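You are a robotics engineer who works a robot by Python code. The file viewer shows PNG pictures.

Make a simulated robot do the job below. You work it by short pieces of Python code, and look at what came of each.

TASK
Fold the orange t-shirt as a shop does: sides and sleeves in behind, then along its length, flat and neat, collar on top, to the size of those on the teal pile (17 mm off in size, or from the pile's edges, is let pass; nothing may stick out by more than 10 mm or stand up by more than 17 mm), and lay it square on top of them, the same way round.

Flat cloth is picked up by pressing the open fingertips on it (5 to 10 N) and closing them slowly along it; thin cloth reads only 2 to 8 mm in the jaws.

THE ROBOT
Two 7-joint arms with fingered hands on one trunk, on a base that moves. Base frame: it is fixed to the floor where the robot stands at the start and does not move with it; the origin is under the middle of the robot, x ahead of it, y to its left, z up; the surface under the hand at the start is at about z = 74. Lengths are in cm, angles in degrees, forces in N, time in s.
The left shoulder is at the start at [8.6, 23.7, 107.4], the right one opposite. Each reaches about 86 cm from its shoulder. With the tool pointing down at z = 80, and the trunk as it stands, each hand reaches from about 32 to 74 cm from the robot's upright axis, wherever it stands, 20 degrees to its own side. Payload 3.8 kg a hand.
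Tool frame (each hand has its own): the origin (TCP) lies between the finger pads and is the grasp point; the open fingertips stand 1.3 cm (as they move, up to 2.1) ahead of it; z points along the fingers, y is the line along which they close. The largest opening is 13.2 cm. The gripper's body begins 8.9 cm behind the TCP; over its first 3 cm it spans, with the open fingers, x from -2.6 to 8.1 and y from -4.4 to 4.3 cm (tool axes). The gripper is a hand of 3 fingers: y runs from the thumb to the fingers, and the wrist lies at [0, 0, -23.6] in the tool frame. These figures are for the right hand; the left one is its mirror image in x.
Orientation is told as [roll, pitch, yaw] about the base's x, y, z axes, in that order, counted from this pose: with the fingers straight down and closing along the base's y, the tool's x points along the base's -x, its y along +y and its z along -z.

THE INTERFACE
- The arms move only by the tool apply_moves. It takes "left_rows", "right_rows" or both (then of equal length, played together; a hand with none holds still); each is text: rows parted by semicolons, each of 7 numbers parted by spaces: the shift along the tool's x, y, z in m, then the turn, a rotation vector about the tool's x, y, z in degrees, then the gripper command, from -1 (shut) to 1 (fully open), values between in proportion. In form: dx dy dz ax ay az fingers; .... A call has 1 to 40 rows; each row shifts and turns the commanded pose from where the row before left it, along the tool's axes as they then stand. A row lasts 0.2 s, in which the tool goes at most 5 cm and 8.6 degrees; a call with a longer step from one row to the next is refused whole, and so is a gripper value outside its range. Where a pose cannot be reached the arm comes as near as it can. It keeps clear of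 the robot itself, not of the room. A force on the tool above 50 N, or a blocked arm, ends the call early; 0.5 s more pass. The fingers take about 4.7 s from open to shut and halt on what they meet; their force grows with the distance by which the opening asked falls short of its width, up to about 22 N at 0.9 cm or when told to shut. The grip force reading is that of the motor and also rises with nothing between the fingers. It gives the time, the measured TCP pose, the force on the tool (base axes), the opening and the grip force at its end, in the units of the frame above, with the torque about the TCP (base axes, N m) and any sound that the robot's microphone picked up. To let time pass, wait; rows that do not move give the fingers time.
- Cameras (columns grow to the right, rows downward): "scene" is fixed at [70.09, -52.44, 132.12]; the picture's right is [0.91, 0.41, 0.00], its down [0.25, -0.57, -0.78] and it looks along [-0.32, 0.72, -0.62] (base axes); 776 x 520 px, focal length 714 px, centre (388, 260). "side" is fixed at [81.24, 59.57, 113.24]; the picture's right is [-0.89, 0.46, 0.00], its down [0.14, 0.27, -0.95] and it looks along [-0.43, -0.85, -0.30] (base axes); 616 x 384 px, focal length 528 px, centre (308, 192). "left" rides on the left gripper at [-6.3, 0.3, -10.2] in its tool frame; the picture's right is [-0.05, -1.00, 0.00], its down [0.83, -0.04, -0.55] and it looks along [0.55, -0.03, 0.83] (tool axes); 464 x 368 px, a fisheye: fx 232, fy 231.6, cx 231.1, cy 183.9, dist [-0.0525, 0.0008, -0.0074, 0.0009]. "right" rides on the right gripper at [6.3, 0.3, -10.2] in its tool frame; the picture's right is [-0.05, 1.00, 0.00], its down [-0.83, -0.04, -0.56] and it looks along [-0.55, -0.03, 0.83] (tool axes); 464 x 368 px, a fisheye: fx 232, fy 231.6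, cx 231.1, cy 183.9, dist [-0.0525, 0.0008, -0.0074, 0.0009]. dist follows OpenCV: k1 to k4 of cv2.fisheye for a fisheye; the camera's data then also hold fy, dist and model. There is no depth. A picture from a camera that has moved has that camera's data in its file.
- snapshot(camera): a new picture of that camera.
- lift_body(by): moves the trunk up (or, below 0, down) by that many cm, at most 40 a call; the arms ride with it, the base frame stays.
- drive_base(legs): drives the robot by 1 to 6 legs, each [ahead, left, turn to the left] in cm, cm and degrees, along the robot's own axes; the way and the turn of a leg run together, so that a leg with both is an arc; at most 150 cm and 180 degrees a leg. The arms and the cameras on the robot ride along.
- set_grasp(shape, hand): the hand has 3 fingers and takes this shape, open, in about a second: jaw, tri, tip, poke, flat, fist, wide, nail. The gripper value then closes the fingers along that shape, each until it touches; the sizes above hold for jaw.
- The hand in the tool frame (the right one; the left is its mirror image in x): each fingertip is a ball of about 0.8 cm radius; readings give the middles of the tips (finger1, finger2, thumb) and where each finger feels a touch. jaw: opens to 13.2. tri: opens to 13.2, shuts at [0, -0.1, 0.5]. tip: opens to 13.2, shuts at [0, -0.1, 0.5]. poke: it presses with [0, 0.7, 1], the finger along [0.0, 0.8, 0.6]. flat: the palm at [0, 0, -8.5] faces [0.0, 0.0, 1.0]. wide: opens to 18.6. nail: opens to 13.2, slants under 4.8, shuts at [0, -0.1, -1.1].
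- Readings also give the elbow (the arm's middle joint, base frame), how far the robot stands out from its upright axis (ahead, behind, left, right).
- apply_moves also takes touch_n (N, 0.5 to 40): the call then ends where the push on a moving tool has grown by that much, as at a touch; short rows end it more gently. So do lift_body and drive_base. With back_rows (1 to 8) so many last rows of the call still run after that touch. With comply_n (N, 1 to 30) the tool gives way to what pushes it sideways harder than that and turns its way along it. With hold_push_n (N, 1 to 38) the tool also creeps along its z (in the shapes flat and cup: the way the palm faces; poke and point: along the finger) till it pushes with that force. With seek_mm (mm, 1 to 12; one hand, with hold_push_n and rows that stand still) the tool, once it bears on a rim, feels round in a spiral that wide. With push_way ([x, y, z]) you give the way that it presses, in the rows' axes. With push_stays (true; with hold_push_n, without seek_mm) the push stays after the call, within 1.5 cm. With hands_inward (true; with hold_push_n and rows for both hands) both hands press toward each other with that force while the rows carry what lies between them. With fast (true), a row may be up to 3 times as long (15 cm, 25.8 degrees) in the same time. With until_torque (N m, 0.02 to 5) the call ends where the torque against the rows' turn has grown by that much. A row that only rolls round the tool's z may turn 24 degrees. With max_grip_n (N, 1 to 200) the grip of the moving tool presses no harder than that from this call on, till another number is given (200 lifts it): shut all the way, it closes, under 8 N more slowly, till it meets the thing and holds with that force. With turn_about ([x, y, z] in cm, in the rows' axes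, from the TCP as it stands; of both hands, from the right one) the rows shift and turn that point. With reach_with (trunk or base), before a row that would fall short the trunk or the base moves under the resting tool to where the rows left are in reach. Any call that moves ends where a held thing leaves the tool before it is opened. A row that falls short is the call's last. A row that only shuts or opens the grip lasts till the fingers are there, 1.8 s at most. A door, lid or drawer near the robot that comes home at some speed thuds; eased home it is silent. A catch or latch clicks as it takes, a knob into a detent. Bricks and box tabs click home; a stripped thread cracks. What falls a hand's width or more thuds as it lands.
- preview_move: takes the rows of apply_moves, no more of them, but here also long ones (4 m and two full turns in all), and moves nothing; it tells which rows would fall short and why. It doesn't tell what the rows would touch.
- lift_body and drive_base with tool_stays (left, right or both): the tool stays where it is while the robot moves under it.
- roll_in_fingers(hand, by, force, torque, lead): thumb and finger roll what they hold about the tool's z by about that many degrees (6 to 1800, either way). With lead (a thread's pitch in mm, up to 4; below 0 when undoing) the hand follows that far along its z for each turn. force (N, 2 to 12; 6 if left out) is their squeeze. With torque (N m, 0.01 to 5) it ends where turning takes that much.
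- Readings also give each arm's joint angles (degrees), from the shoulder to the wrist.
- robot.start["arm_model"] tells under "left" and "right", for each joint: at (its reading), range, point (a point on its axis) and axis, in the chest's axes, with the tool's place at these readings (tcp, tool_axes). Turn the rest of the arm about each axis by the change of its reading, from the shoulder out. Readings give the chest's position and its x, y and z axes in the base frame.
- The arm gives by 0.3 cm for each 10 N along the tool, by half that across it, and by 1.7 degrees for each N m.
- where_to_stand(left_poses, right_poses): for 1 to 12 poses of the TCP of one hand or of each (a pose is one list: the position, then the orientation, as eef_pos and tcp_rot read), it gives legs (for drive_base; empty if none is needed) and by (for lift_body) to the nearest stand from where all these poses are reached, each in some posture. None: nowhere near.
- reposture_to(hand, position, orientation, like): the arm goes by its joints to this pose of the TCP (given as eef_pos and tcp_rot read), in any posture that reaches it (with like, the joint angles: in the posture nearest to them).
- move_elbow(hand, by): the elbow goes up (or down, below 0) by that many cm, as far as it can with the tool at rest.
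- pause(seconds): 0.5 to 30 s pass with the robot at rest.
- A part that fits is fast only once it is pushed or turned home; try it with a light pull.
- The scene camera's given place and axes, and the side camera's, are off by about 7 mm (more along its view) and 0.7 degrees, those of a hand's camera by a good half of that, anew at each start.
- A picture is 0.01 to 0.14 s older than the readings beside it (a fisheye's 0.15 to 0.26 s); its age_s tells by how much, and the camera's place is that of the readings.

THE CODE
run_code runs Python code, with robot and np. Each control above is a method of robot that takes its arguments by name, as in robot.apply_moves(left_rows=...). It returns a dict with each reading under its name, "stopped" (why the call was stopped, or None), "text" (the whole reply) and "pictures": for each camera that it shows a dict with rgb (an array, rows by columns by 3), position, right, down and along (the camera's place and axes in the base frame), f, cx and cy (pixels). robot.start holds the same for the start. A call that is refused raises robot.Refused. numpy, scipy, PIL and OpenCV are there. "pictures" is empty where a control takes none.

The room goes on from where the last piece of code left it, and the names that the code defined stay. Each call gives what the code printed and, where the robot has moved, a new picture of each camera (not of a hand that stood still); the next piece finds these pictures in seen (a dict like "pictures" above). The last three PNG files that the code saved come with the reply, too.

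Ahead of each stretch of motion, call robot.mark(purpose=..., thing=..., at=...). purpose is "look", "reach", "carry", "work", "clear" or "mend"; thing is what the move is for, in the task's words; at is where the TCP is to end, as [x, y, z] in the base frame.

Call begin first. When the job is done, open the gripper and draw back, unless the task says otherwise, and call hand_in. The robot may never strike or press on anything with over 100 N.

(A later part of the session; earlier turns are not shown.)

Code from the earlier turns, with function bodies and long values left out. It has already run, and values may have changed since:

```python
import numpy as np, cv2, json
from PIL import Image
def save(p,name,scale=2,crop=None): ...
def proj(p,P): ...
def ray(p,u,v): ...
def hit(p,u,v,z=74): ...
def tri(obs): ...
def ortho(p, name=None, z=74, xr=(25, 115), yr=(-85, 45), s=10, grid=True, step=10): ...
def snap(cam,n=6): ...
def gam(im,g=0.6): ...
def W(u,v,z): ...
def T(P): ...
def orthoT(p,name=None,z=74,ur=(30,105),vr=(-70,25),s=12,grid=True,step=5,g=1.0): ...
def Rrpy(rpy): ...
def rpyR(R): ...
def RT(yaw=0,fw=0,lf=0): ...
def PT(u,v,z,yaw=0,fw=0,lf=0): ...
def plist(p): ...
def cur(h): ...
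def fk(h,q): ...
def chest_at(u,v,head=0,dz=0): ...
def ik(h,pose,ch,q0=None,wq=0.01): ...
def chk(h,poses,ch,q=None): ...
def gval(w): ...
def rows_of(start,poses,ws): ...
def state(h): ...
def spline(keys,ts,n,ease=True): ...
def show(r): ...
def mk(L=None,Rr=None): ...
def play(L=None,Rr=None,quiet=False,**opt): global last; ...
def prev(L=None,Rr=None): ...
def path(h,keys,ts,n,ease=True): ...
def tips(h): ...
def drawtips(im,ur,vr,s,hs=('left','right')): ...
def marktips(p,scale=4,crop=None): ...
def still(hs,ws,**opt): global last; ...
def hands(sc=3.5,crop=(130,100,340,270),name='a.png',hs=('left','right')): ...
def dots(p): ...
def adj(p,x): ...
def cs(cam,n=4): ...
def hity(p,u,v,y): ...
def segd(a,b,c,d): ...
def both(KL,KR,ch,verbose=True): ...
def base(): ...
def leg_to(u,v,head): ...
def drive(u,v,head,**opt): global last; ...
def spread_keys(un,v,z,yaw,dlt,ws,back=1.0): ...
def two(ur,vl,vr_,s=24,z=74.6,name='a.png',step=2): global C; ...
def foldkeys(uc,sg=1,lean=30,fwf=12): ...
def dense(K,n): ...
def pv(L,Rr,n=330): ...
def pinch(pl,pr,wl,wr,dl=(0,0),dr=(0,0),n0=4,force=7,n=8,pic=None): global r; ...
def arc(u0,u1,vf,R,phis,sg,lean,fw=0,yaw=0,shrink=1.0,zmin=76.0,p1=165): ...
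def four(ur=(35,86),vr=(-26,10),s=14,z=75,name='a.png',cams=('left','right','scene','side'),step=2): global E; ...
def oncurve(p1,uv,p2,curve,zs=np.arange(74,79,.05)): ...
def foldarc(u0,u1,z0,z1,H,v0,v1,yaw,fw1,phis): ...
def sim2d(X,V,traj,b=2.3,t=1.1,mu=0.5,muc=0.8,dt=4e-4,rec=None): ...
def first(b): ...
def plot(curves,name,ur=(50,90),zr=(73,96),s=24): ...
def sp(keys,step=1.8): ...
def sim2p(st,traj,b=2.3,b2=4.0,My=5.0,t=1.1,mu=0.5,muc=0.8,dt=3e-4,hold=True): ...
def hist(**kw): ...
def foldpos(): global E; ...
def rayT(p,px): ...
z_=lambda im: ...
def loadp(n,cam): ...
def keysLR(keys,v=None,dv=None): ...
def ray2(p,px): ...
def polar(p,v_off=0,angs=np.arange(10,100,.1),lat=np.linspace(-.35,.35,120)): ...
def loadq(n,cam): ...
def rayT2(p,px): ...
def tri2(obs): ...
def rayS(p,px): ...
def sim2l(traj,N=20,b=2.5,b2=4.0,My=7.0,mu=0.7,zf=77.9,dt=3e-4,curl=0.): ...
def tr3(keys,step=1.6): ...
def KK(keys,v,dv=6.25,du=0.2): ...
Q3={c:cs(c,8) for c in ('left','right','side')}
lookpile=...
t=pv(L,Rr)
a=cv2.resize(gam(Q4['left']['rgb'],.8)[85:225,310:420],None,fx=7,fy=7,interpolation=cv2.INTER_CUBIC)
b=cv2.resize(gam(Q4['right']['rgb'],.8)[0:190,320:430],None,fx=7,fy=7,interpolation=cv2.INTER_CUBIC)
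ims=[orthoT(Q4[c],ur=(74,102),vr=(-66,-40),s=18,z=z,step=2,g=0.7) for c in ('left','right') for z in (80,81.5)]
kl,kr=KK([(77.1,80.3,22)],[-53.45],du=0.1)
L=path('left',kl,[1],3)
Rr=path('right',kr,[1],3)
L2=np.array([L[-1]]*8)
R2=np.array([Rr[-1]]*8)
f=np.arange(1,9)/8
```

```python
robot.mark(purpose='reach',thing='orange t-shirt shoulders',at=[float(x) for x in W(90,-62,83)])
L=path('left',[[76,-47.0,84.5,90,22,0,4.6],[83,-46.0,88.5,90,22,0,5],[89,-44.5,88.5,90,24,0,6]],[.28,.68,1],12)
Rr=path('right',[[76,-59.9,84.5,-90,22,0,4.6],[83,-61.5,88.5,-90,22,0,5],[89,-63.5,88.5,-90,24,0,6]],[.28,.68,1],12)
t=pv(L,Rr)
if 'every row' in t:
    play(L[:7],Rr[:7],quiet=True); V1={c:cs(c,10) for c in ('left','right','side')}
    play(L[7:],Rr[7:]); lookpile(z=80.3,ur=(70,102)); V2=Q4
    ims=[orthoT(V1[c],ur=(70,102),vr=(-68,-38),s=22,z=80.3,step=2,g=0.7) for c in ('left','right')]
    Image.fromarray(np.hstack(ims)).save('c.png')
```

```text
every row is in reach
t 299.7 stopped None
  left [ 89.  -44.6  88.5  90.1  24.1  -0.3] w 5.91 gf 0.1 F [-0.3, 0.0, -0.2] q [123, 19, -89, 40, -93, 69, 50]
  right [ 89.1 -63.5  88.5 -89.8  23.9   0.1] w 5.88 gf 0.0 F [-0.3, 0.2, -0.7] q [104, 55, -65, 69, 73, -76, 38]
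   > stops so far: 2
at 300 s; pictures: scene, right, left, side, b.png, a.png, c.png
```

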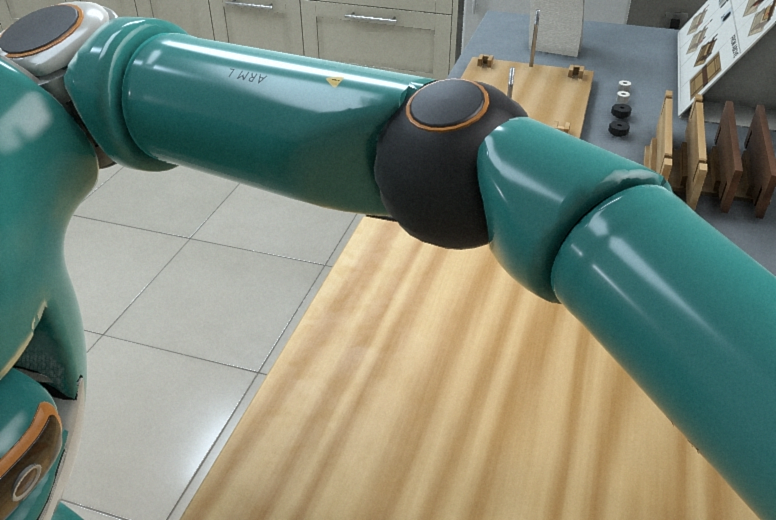

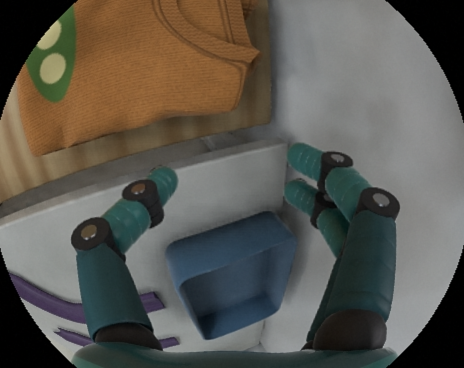

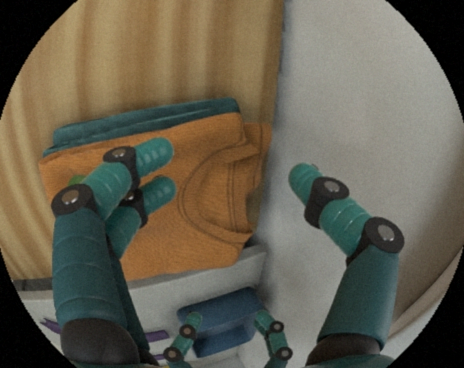

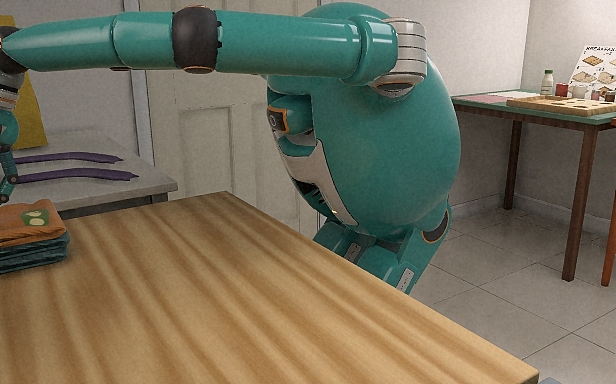

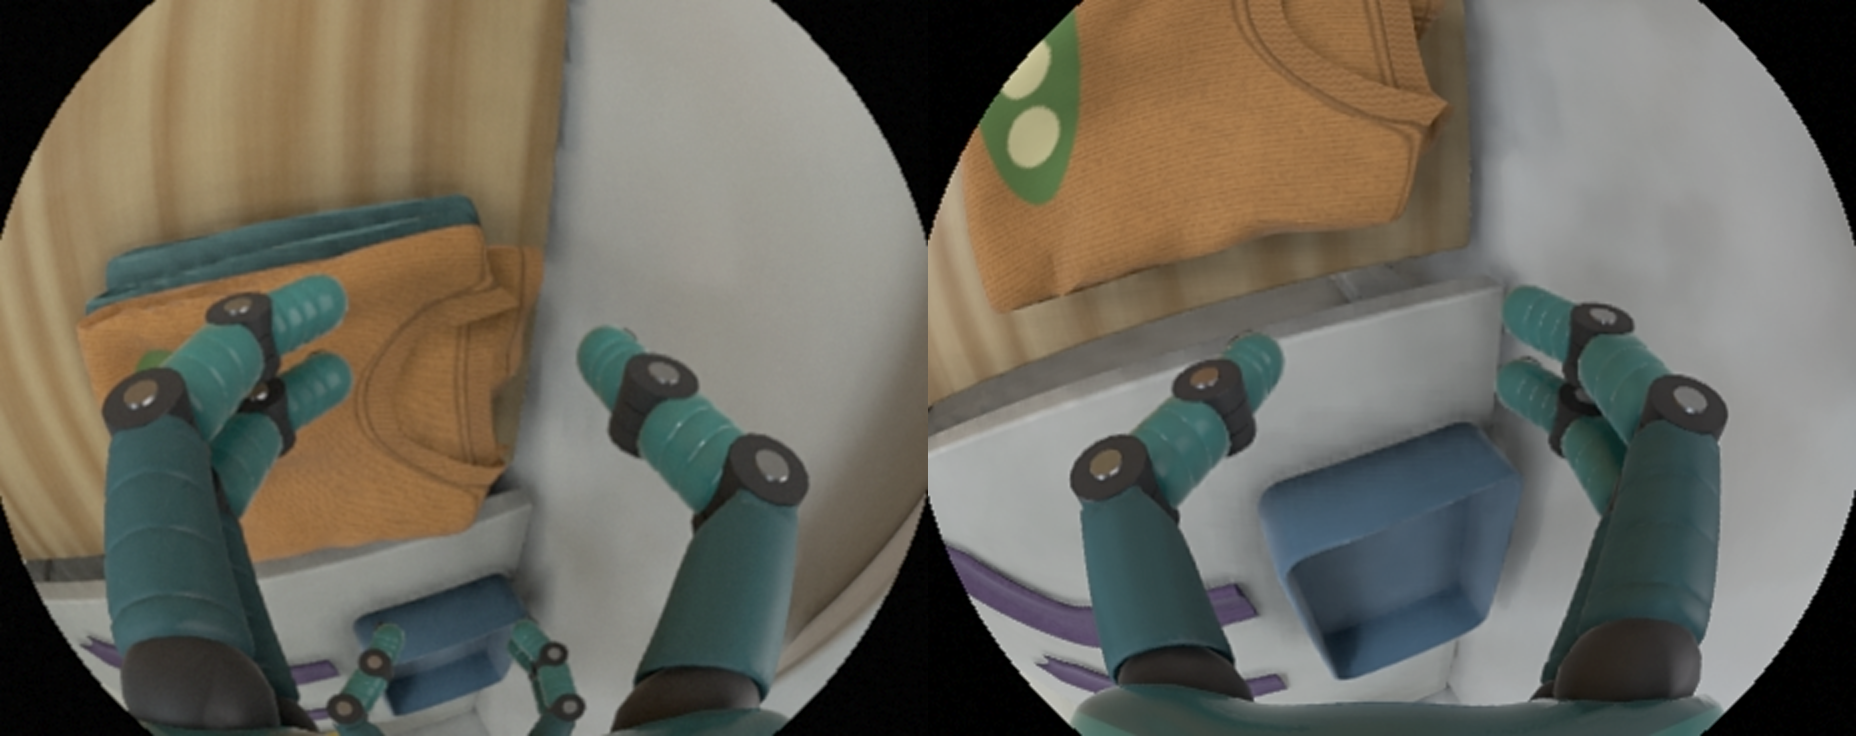

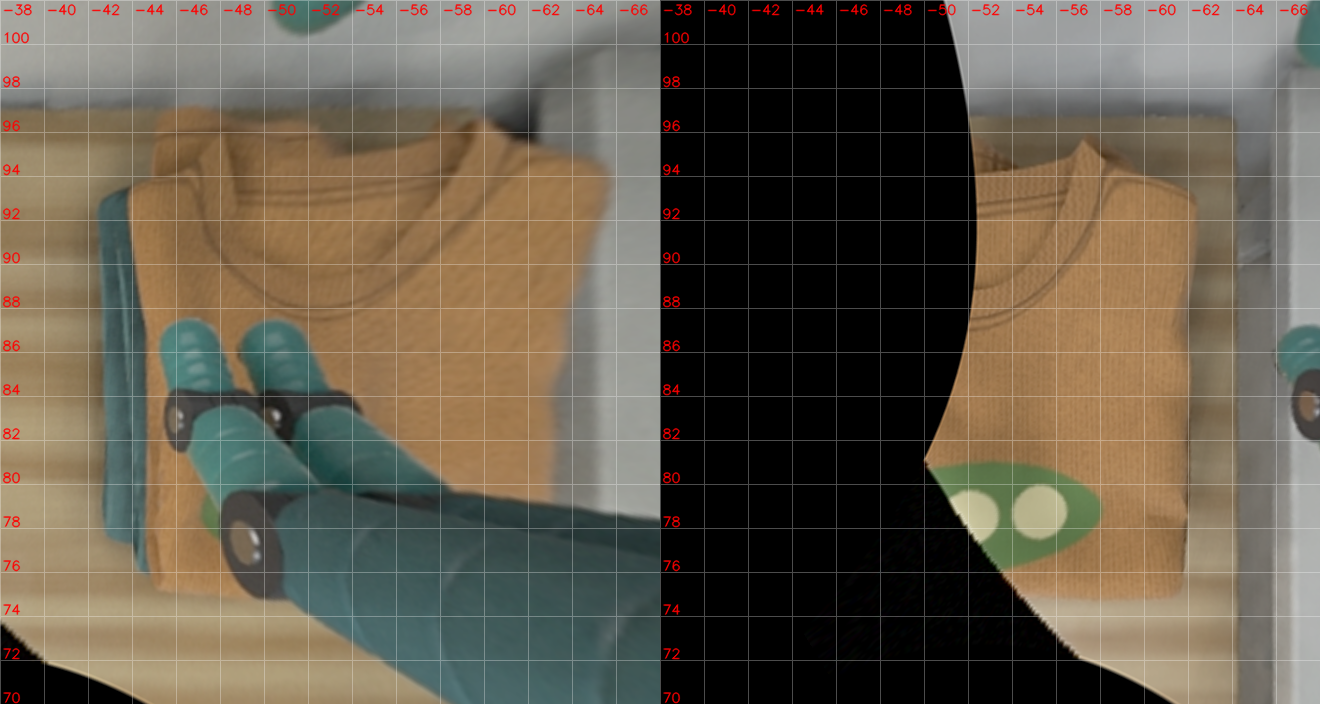

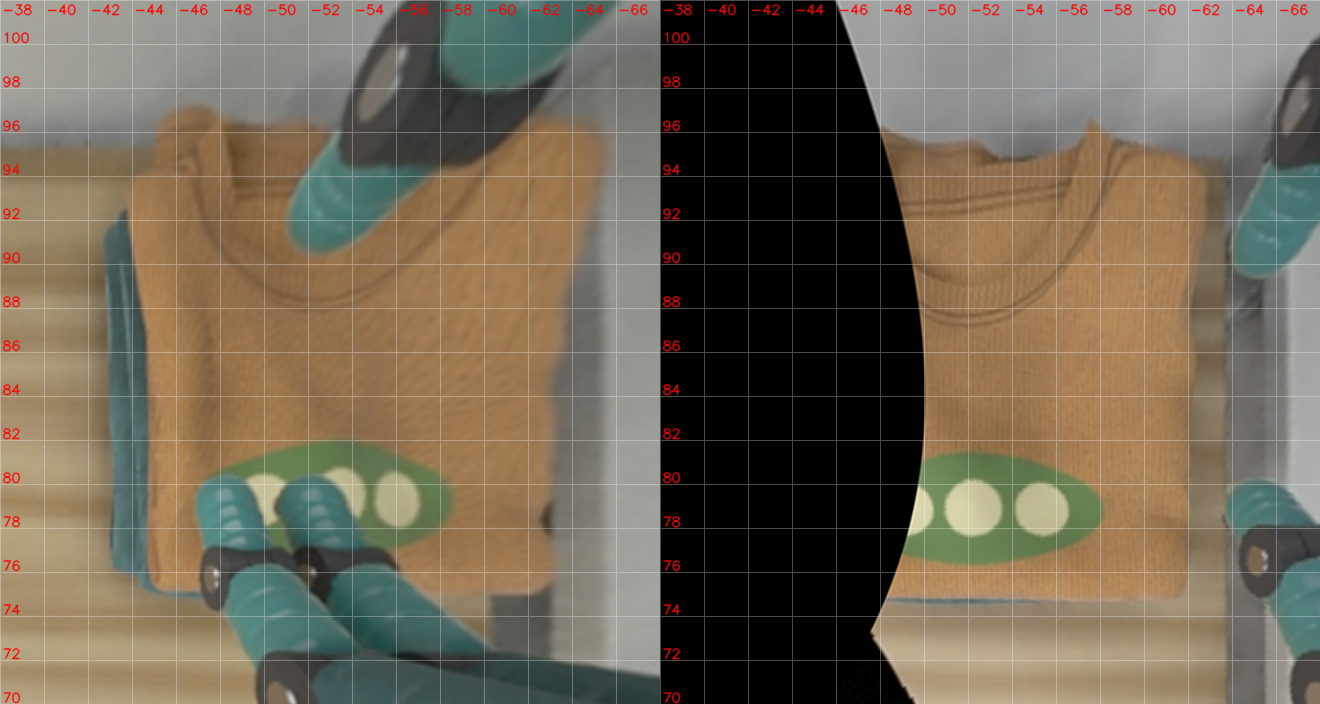

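```python
save({'rgb':gam(V2['left']['rgb'],.8)},'a.png',7,(150,90,290,290))
save({'rgb':gam(V2['right']['rgb'],.8)},'b.png',5,(10,0,290,170))
save(V2['side'],'c.png',12,(0,190,90,285))
```

```text
at 300 s; pictures: a.png, b.png, c.png
```

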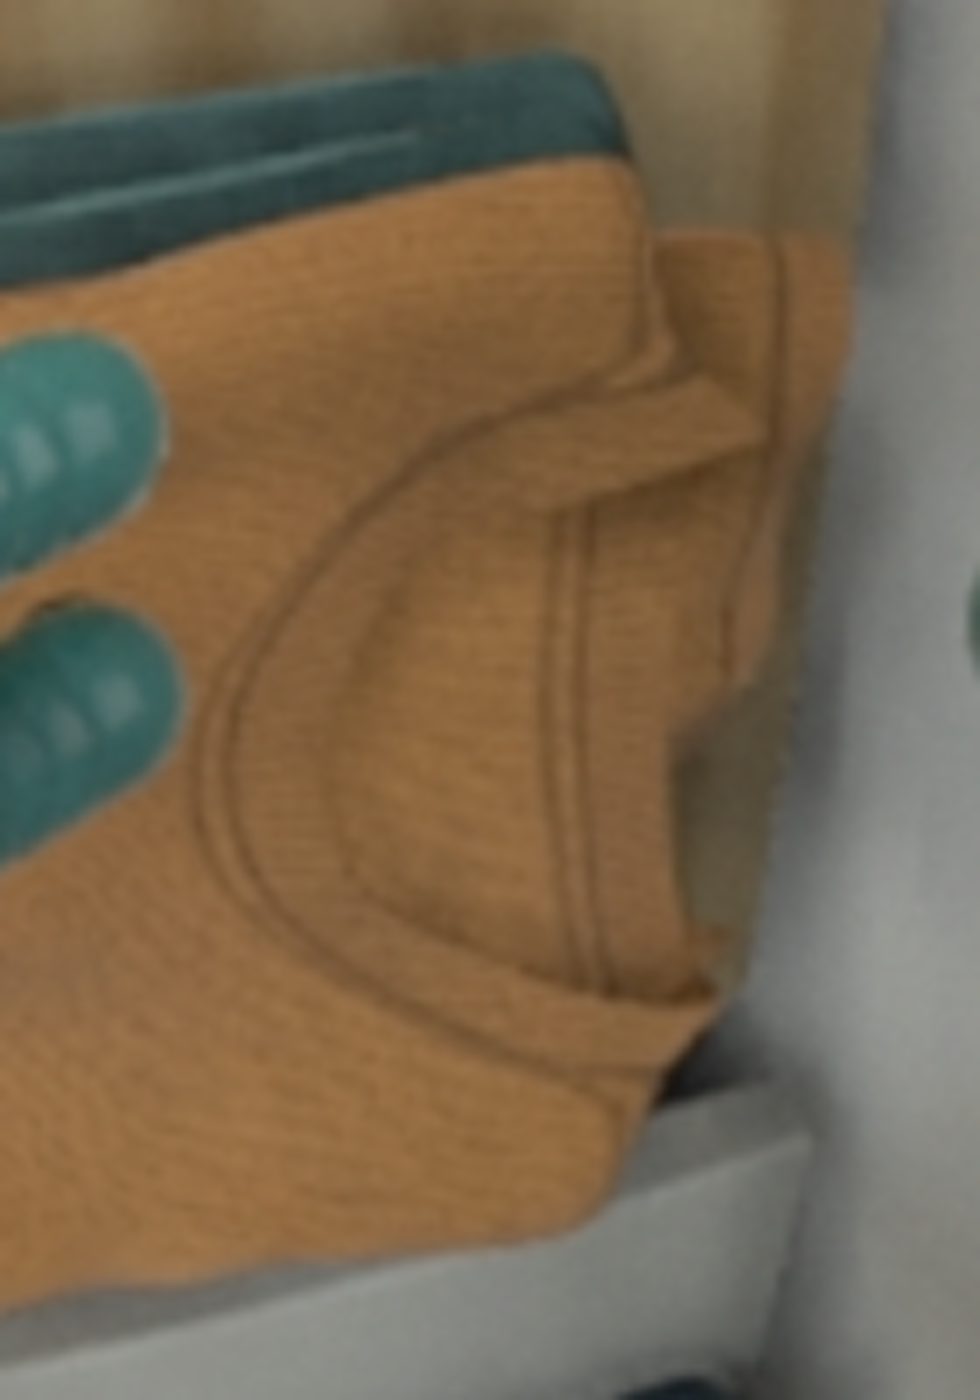

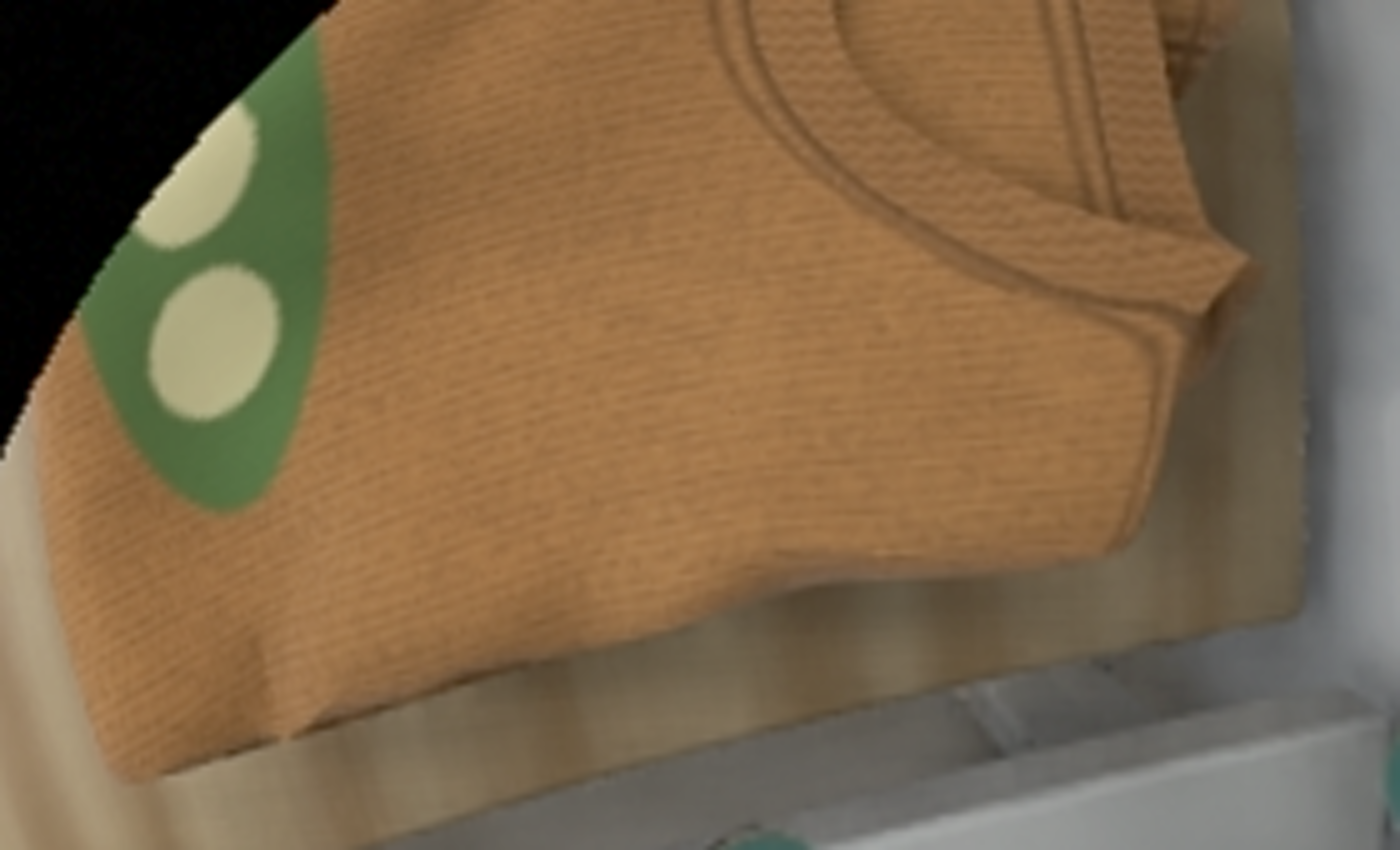

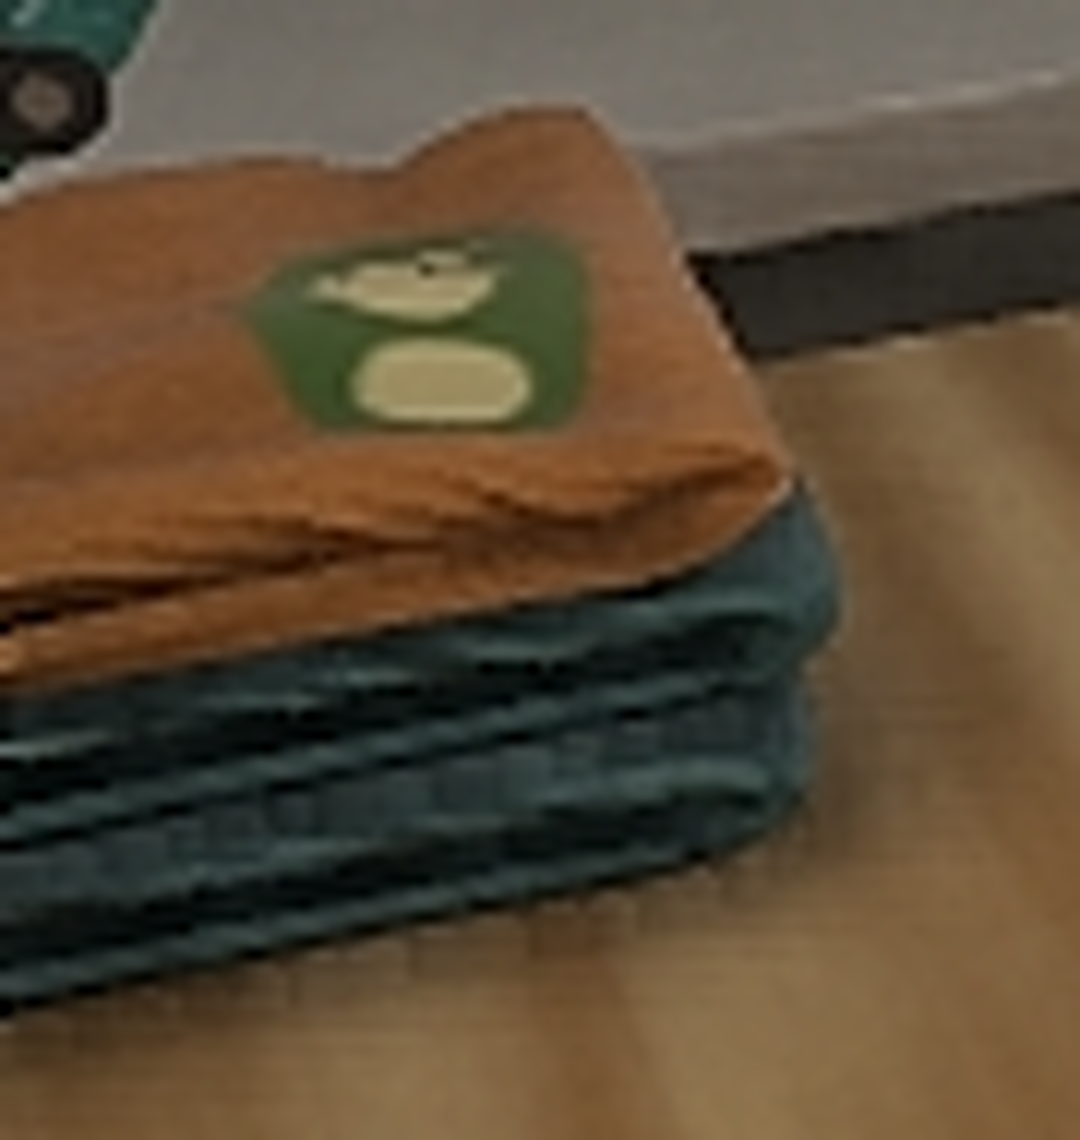

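```python
save({'rgb':gam(V1['left']['rgb'],.8)},'a.png',7,(220,90,350,290))
save({'rgb':gam(V1['right']['rgb'],.8)},'b.png',5,(70,0,350,170))
def sweep(views,ur=(73,99),vr=(-65,-42),zs=np.arange(77,84.01,.15),s=10,win=1.1):
    from scipy.ndimage import gaussian_filter as gf
    sc=[]
    for z in zs:
        I=[];M=[]
        for p in views:
            im=orthoT(p,ur=ur,vr=vr,s=s,z=z,grid=False).astype(np.float32)
            m=((im[...,0]>im[...,2]*1.1)|(im[...,1]>im[...,2]*1.25))&(im.sum(-1)>60)
            g=np.log(im[...,0]+im[...,1]+10); mf=m.astype(float)
            g=gf(g,.9); hp=(g-gf(g*mf,7)/(gf(mf,7)+1e-6)); I.append(hp); M.append(gf(mf,2)>.97)
        num=0;den=0
        for i in range(len(I)):
            for j in range(i):
                m=(M[i]&M[j]).astype(float); w=gf(m,win*s/2)
                c=gf(I[i]*I[j]*m,win*s/2)/np.sqrt(gf(I[i]**2*m,win*s/2)*gf(I[j]**2*m,win*s/2)+1e-12)
                ww=np.clip(w-.3,0,1); num=num+c*ww; den=den+ww
        sc.append(num/(den+.5))
    sc=np.array(sc); return zs[sc.argmax(0)],sc.max(0)
Z,Cf=sweep([V1['left'],V1['right'],V2['left'],V2['right']])
def showZ(Z,Cf,name,ur=(73,99),vr=(-65,-42),s=10,thr=.35):
    im=cv2.applyColorMap(np.uint8(np.clip((Z-77)/7,0,1)*255),cv2.COLORMAP_JET)[...,::-1].copy(); im[Cf<thr]=40
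    im=cv2.resize(im,None,fx=4,fy=4,interpolation=cv2.INTER_NEAREST)
    for u in range(ur[0]+2,ur[1],2):
        for v in range(vr[0]+1,vr[1],2):
            i,j=int((ur[1]-u)*s),int((vr[1]-v)*s)
            if Cf[i,j]>thr: cv2.putText(im,'%.1f'%Z[i,j],(j*4-16,i*4+4),0,.45,(0,0,0),1,cv2.LINE_AA)
        cv2.putText(im,str(u),(0,int((ur[1]-u)*s*4)),0,.45,(255,255,255),1)
    for v in range(vr[0]+1,vr[1],2): cv2.putText(im,str(v),(int((vr[1]-v)*s*4)-12,12),0,.45,(255,255,255),1)
    Image.fromarray(im).save(name)
showZ(Z,Cf,'c.png')
```

```text
at 300 s; pictures: a.png, b.png, c.png
```

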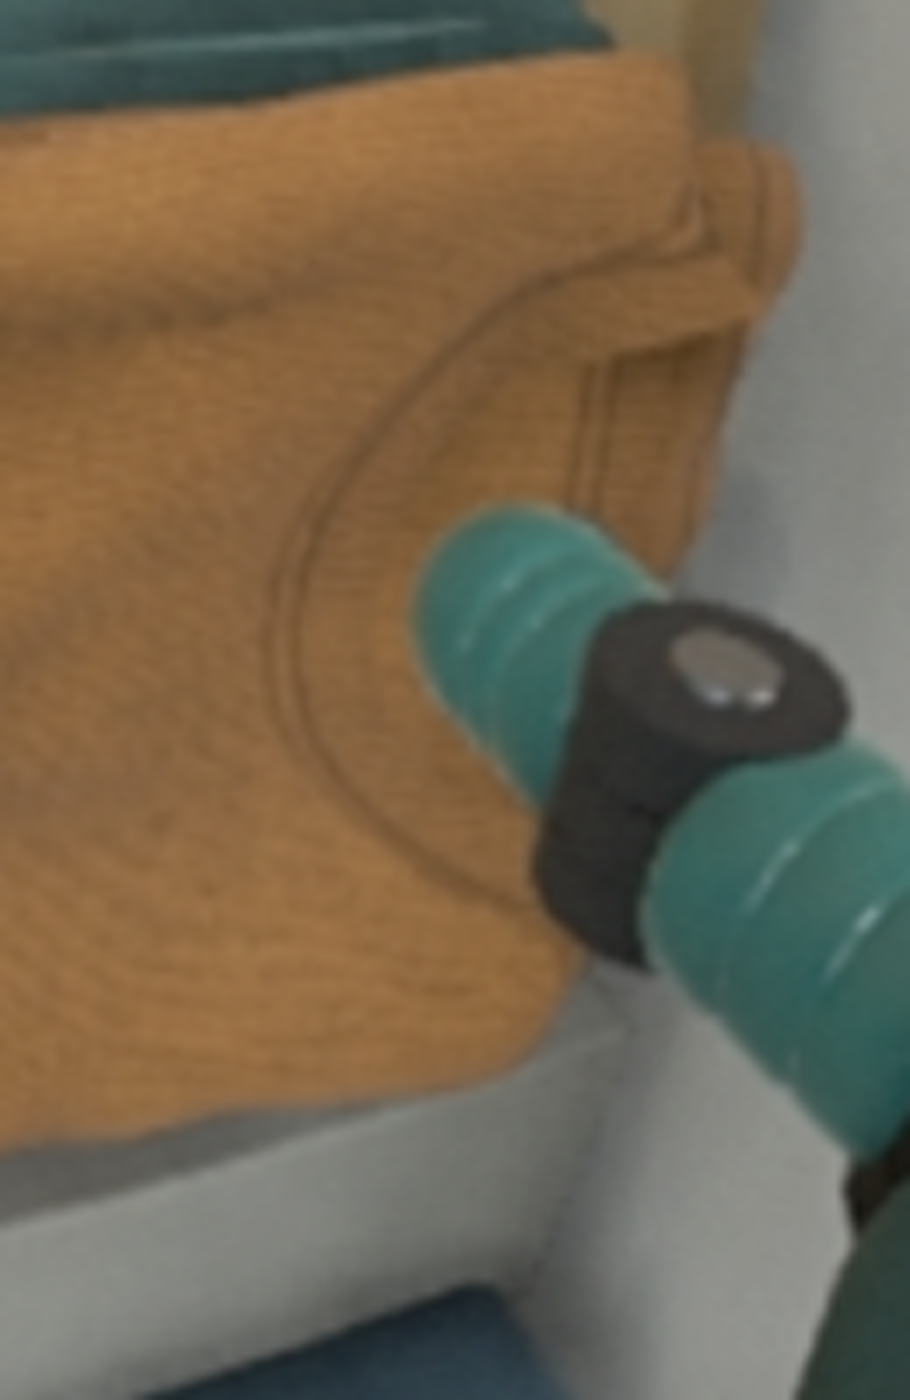

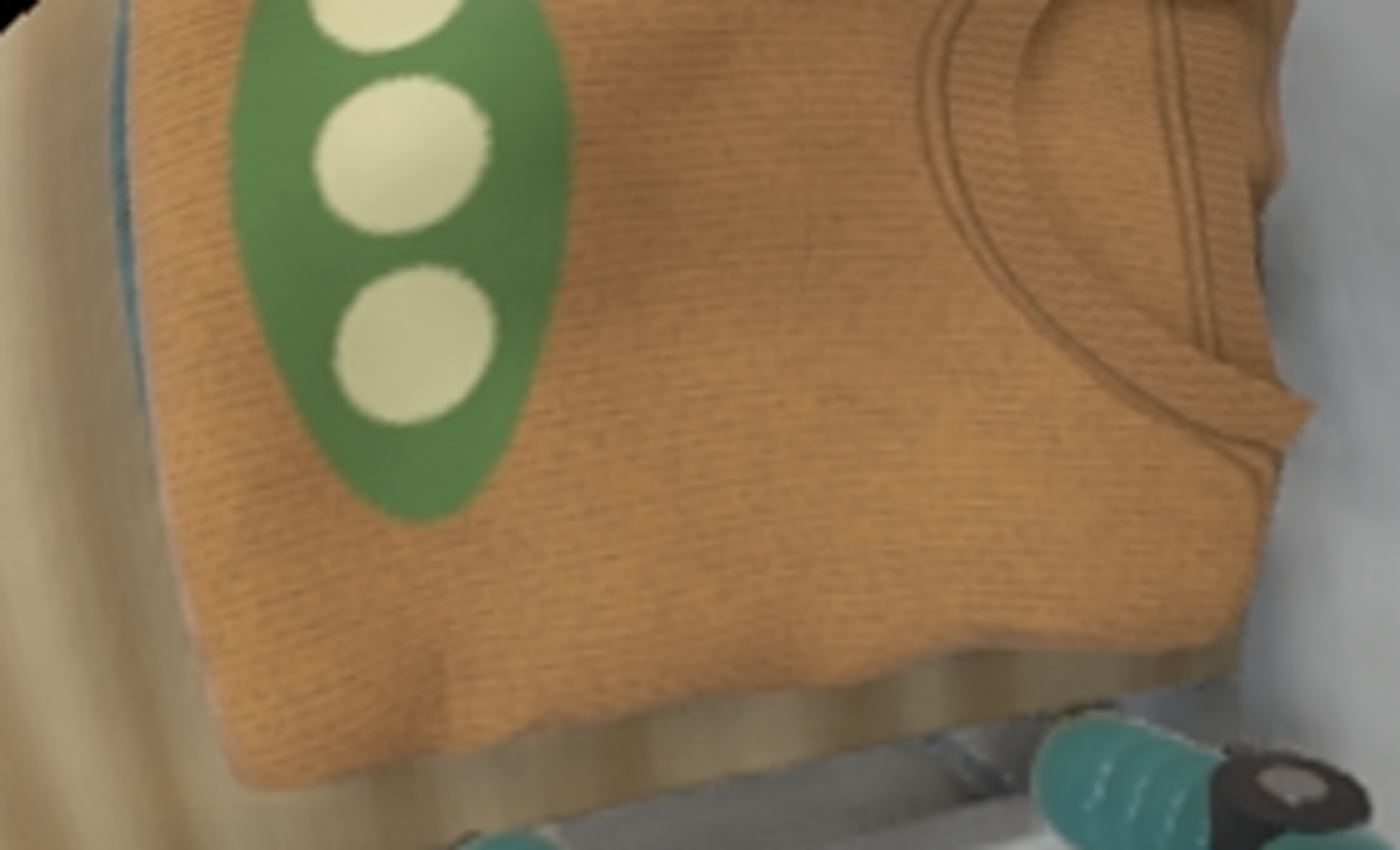

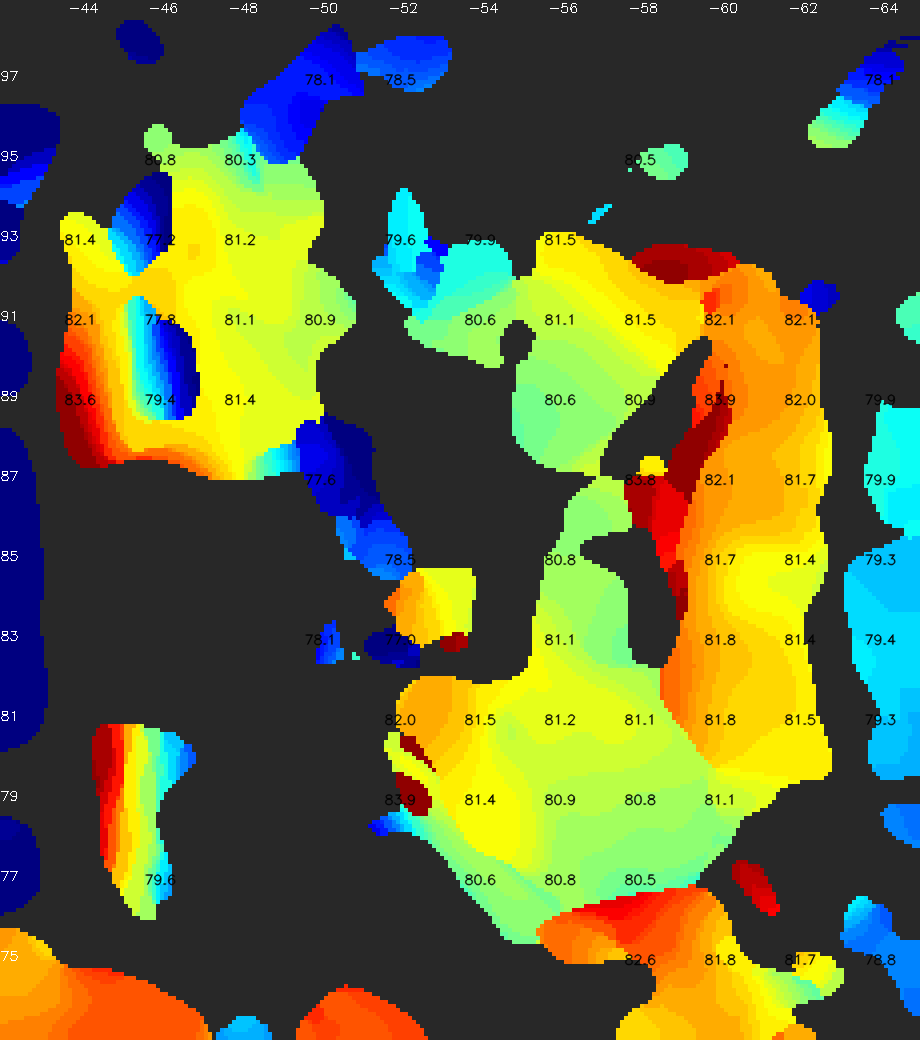

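```python
pts={'L shoulder':[(V1['left'],(317.1,98.9)),(V2['left'],(239.3,113.6))],
'L tip':[(V1['left'],(329.3,134.6)),(V2['left'],(260,152.4))],
'hem L corner':[(V1['left'],(332.1,112.1)),(V2['left'],(271.7,124.3))],
'hem L seam':[(V1['left'],(327.9,110.9)),(V2['left'],(261.4,123.9))],
'neck':[(V1['left'],(260.4,182.9)),(V2['left'],(180.7,200)),(V1['right'],(257,19))],
'R tip':[(V2['left'],(253.1,232.9)),(V2['right'],(261,52.4)),(V1['right'],(333,81))],
'R shoulder':[(V1['left'],(294.3,242.1)),(V2['left'],(233.6,265)),(V2['right'],(235.6,109)),(V1['right'],(315,127))],
'near R':[(V2['right'],(36,156)),(V1['right'],(120,157))],
'flap inner':[(V2['left'],(260.3,184.3)),(V2['right'],(257,5)),(V1['right'],(326,36))]}
for k_,o in pts.items(): print(k_,tri2([(p,(a-.43,b-.43)) for p,(a,b) in o]))
# pile's far left corners seen before the shirt was laid
save({'rgb':gam(Q3['left']['rgb'],.7)},'a.png',8,(0,90,90,260))
```

```text
L shoulder (array([ 93. , -43.7,  81.1]), [0.0, 0.0])
L tip (array([ 95. , -47.3,  81.8]), [0.01, 0.01])
hem L corner (array([ 97.9, -45.7,  79. ]), [0.05, 0.05])
hem L seam (array([ 96. , -45.2,  80. ]), [0.0, 0.0])
neck (array([ 87.5, -51.9,  80.9]), [0.52, 0.41, 0.34])
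R tip (array([ 95. , -57.3,  82. ]), [0.39, 0.22, 0.18])
R shoulder (array([ 92.6, -61.6,  82.7]), [0.61, 0.32, 0.49, 0.43])
near R (array([ 75. , -61.8,  79.9]), [0.07, 0.07])
flap inner (array([ 96.4, -52.4,  79.6]), [0.54, 0.35, 0.2])
at 300 s; pictures: a.png
```

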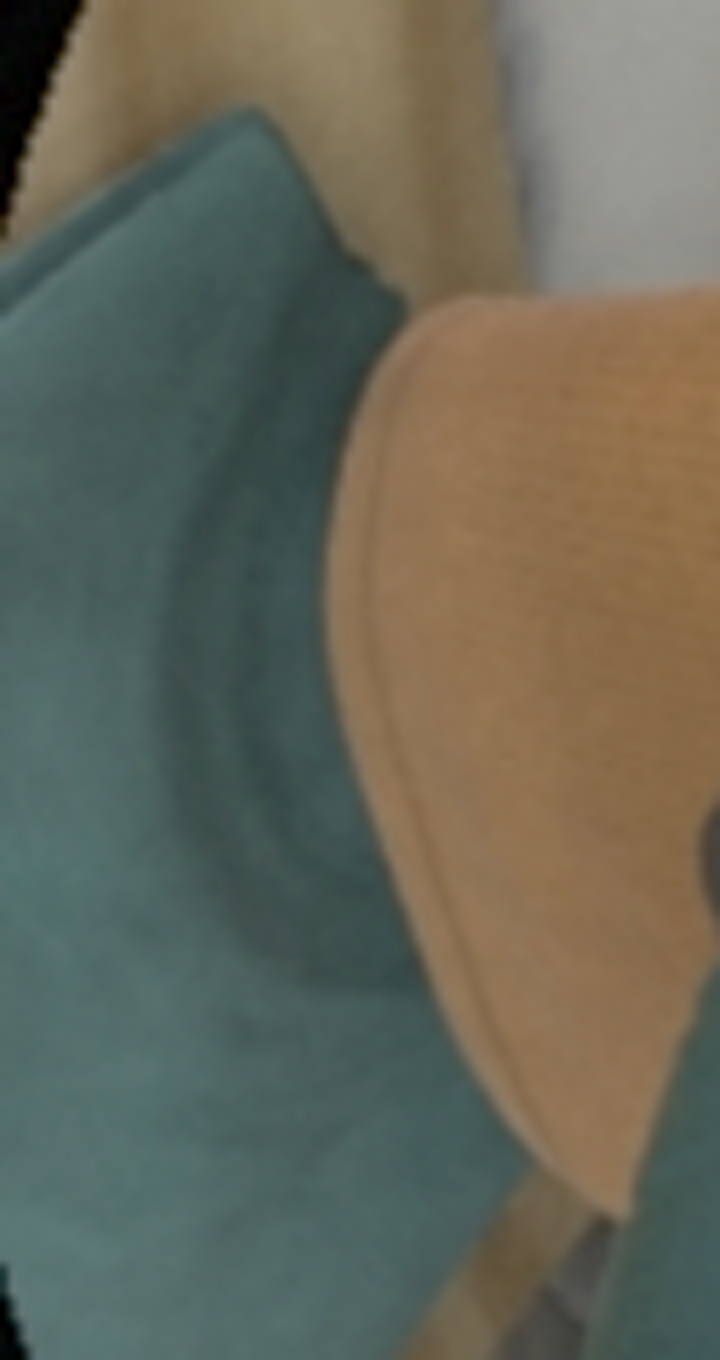

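```python
def tcp_for(nu,nz,w,fw):
    a=np.radians(fw); h=w/2+.8
    return nu+h*np.cos(a)-.45*np.sin(a), nz+h*np.sin(a)+.45*np.cos(a)
import io,contextlib
def ok(L,Rr):
    t=robot.preview_move(**mk(L,Rr))['text']; return 'every row' in t
for lf in (0,-10,-20):
    print('left lf',lf,[(fw,ok(np.array([[tcp_for(89.3,79,4.4,fw)[0],-45.8,tcp_for(89.3,79,4.4,fw)[1],90,fw,lf,4.4]]),None)) for fw in (12,15,18,21,24,27,30)])
print('right',[(fw,ok(None,np.array([[tcp_for(89.2,79,4.4,fw)[0],-59.9,tcp_for(89.2,79,4.4,fw)[1],-90,fw,0,4.4]]))) for fw in (6,9,12,15,18,21,24)])
u_,z_2=tcp_for(89.3,79,4.4,12)
t=pv(np.array([[u_,-45.8,z_2,90,12,0,4.4]]),None,600)
```

```text
left lf 0 [(12, False), (15, False), (18, False), (21, False), (24, False), (27, False), (30, True)]
left lf -10 [(12, False), (15, False), (18, False), (21, False), (24, True), (27, True), (30, True)]
left lf -20 [(12, False), (15, False), (18, False), (21, True), (24, True), (27, True), (30, True)]
right [(6, False), (9, False), (12, True), (15, True), (18, True), (21, True), (24, True)]
   left hand would fall short: row 1 (row 1: the arm is stretched; short by 6.4 cm and 9.0 degrees; no clear posture reaches the last pose from here; it does with the base 10.0 cm ahead and 0.0 to the left and the trunk moved by -15.0; with reach_with the robot looks for a place from which the rows are in reach)
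at 300 s; pictures: scene, side
```

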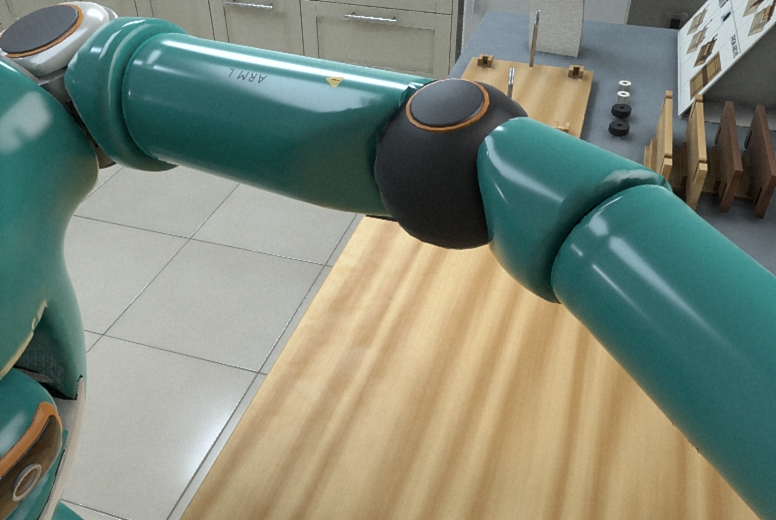

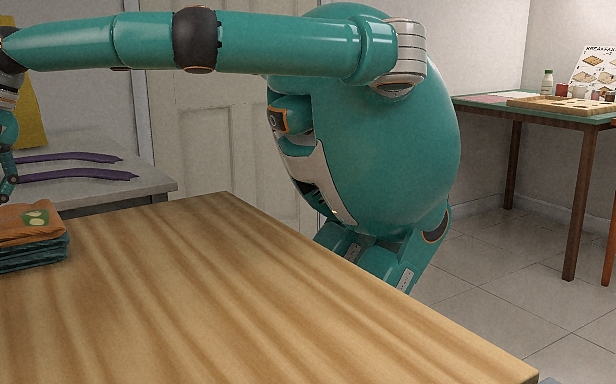

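```python
robot.mark(purpose='mend',thing='orange t-shirt: shoulders, to draw the top half over the hem',at=[float(x) for x in W(91.8,-60.2,80.5)])
L=path('left',[[91.5,-44.8,85.0,116,22,-17,4.6],[92.1,-44.9,81.0,120,22,-20,4.4]],[.62,1],12)
Rr=path('right',[[91.4,-60.6,85.0,-107,18,0,4.6],[91.8,-60.2,80.85,-110,17,0,4.4]],[.62,1],12)
t=pv(L,Rr)
if 'every row' in t:
    play(L,Rr)
    r=still(['left','right'],[4.4]*5,hold_push_n=5)
    for h in ('left','right'): print(h,np.round([T(x) for x in tips(h)],1) if np.ndim(tips(h))==2 else tips(h))
    lookpile(z=80.3,ur=(82,102))
    hands(4.5,(140,90,330,250),'c.png')
```

```text
every row is in reach
t 302.5 stopped None
  left [ 92.1 -44.8  81.1 119.8  21.8 -20.1] w 4.38 gf 0.2 F [-0.5, -0.4, 1.5] q [111, 18, -78, 28, -84, 54, 60]
  right [  91.7  -60.3   81.  -110.2   17.2    0. ] w 4.35 gf 0.1 F [-0.4, 0.0, 2.9] q [103, 38, -64, 43, 72, -74, 47]
   > stops so far: 2
t 303.6 stopped None
  left [ 92.1 -44.9  81.  119.7  21.7 -20. ] w 4.41 gf 0.1 F [-1.6, 1.3, 3.8] q [111, 17, -78, 25, -83, 55, 59]
  right [  91.8  -60.3   81.  -110.1   17.2    0.1] w 4.5 gf 0.1 F [0.0, -1.0, 4.0] q [104, 38, -64, 42, 72, -74, 47]
   > stops so far: 2
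left [[ 83.7 -55.3  79.5]
 [ 84.3 -57.5  80.6]
 [ 89.4 -53.8  81.2]]
right [[ 87.8 -70.4  81.5]
 [ 86.7 -72.5  81.2]
 [ 82.  -68.8  79.8]]
at 304 s; pictures: scene, right, left, side, b.png, a.png, c.png
```

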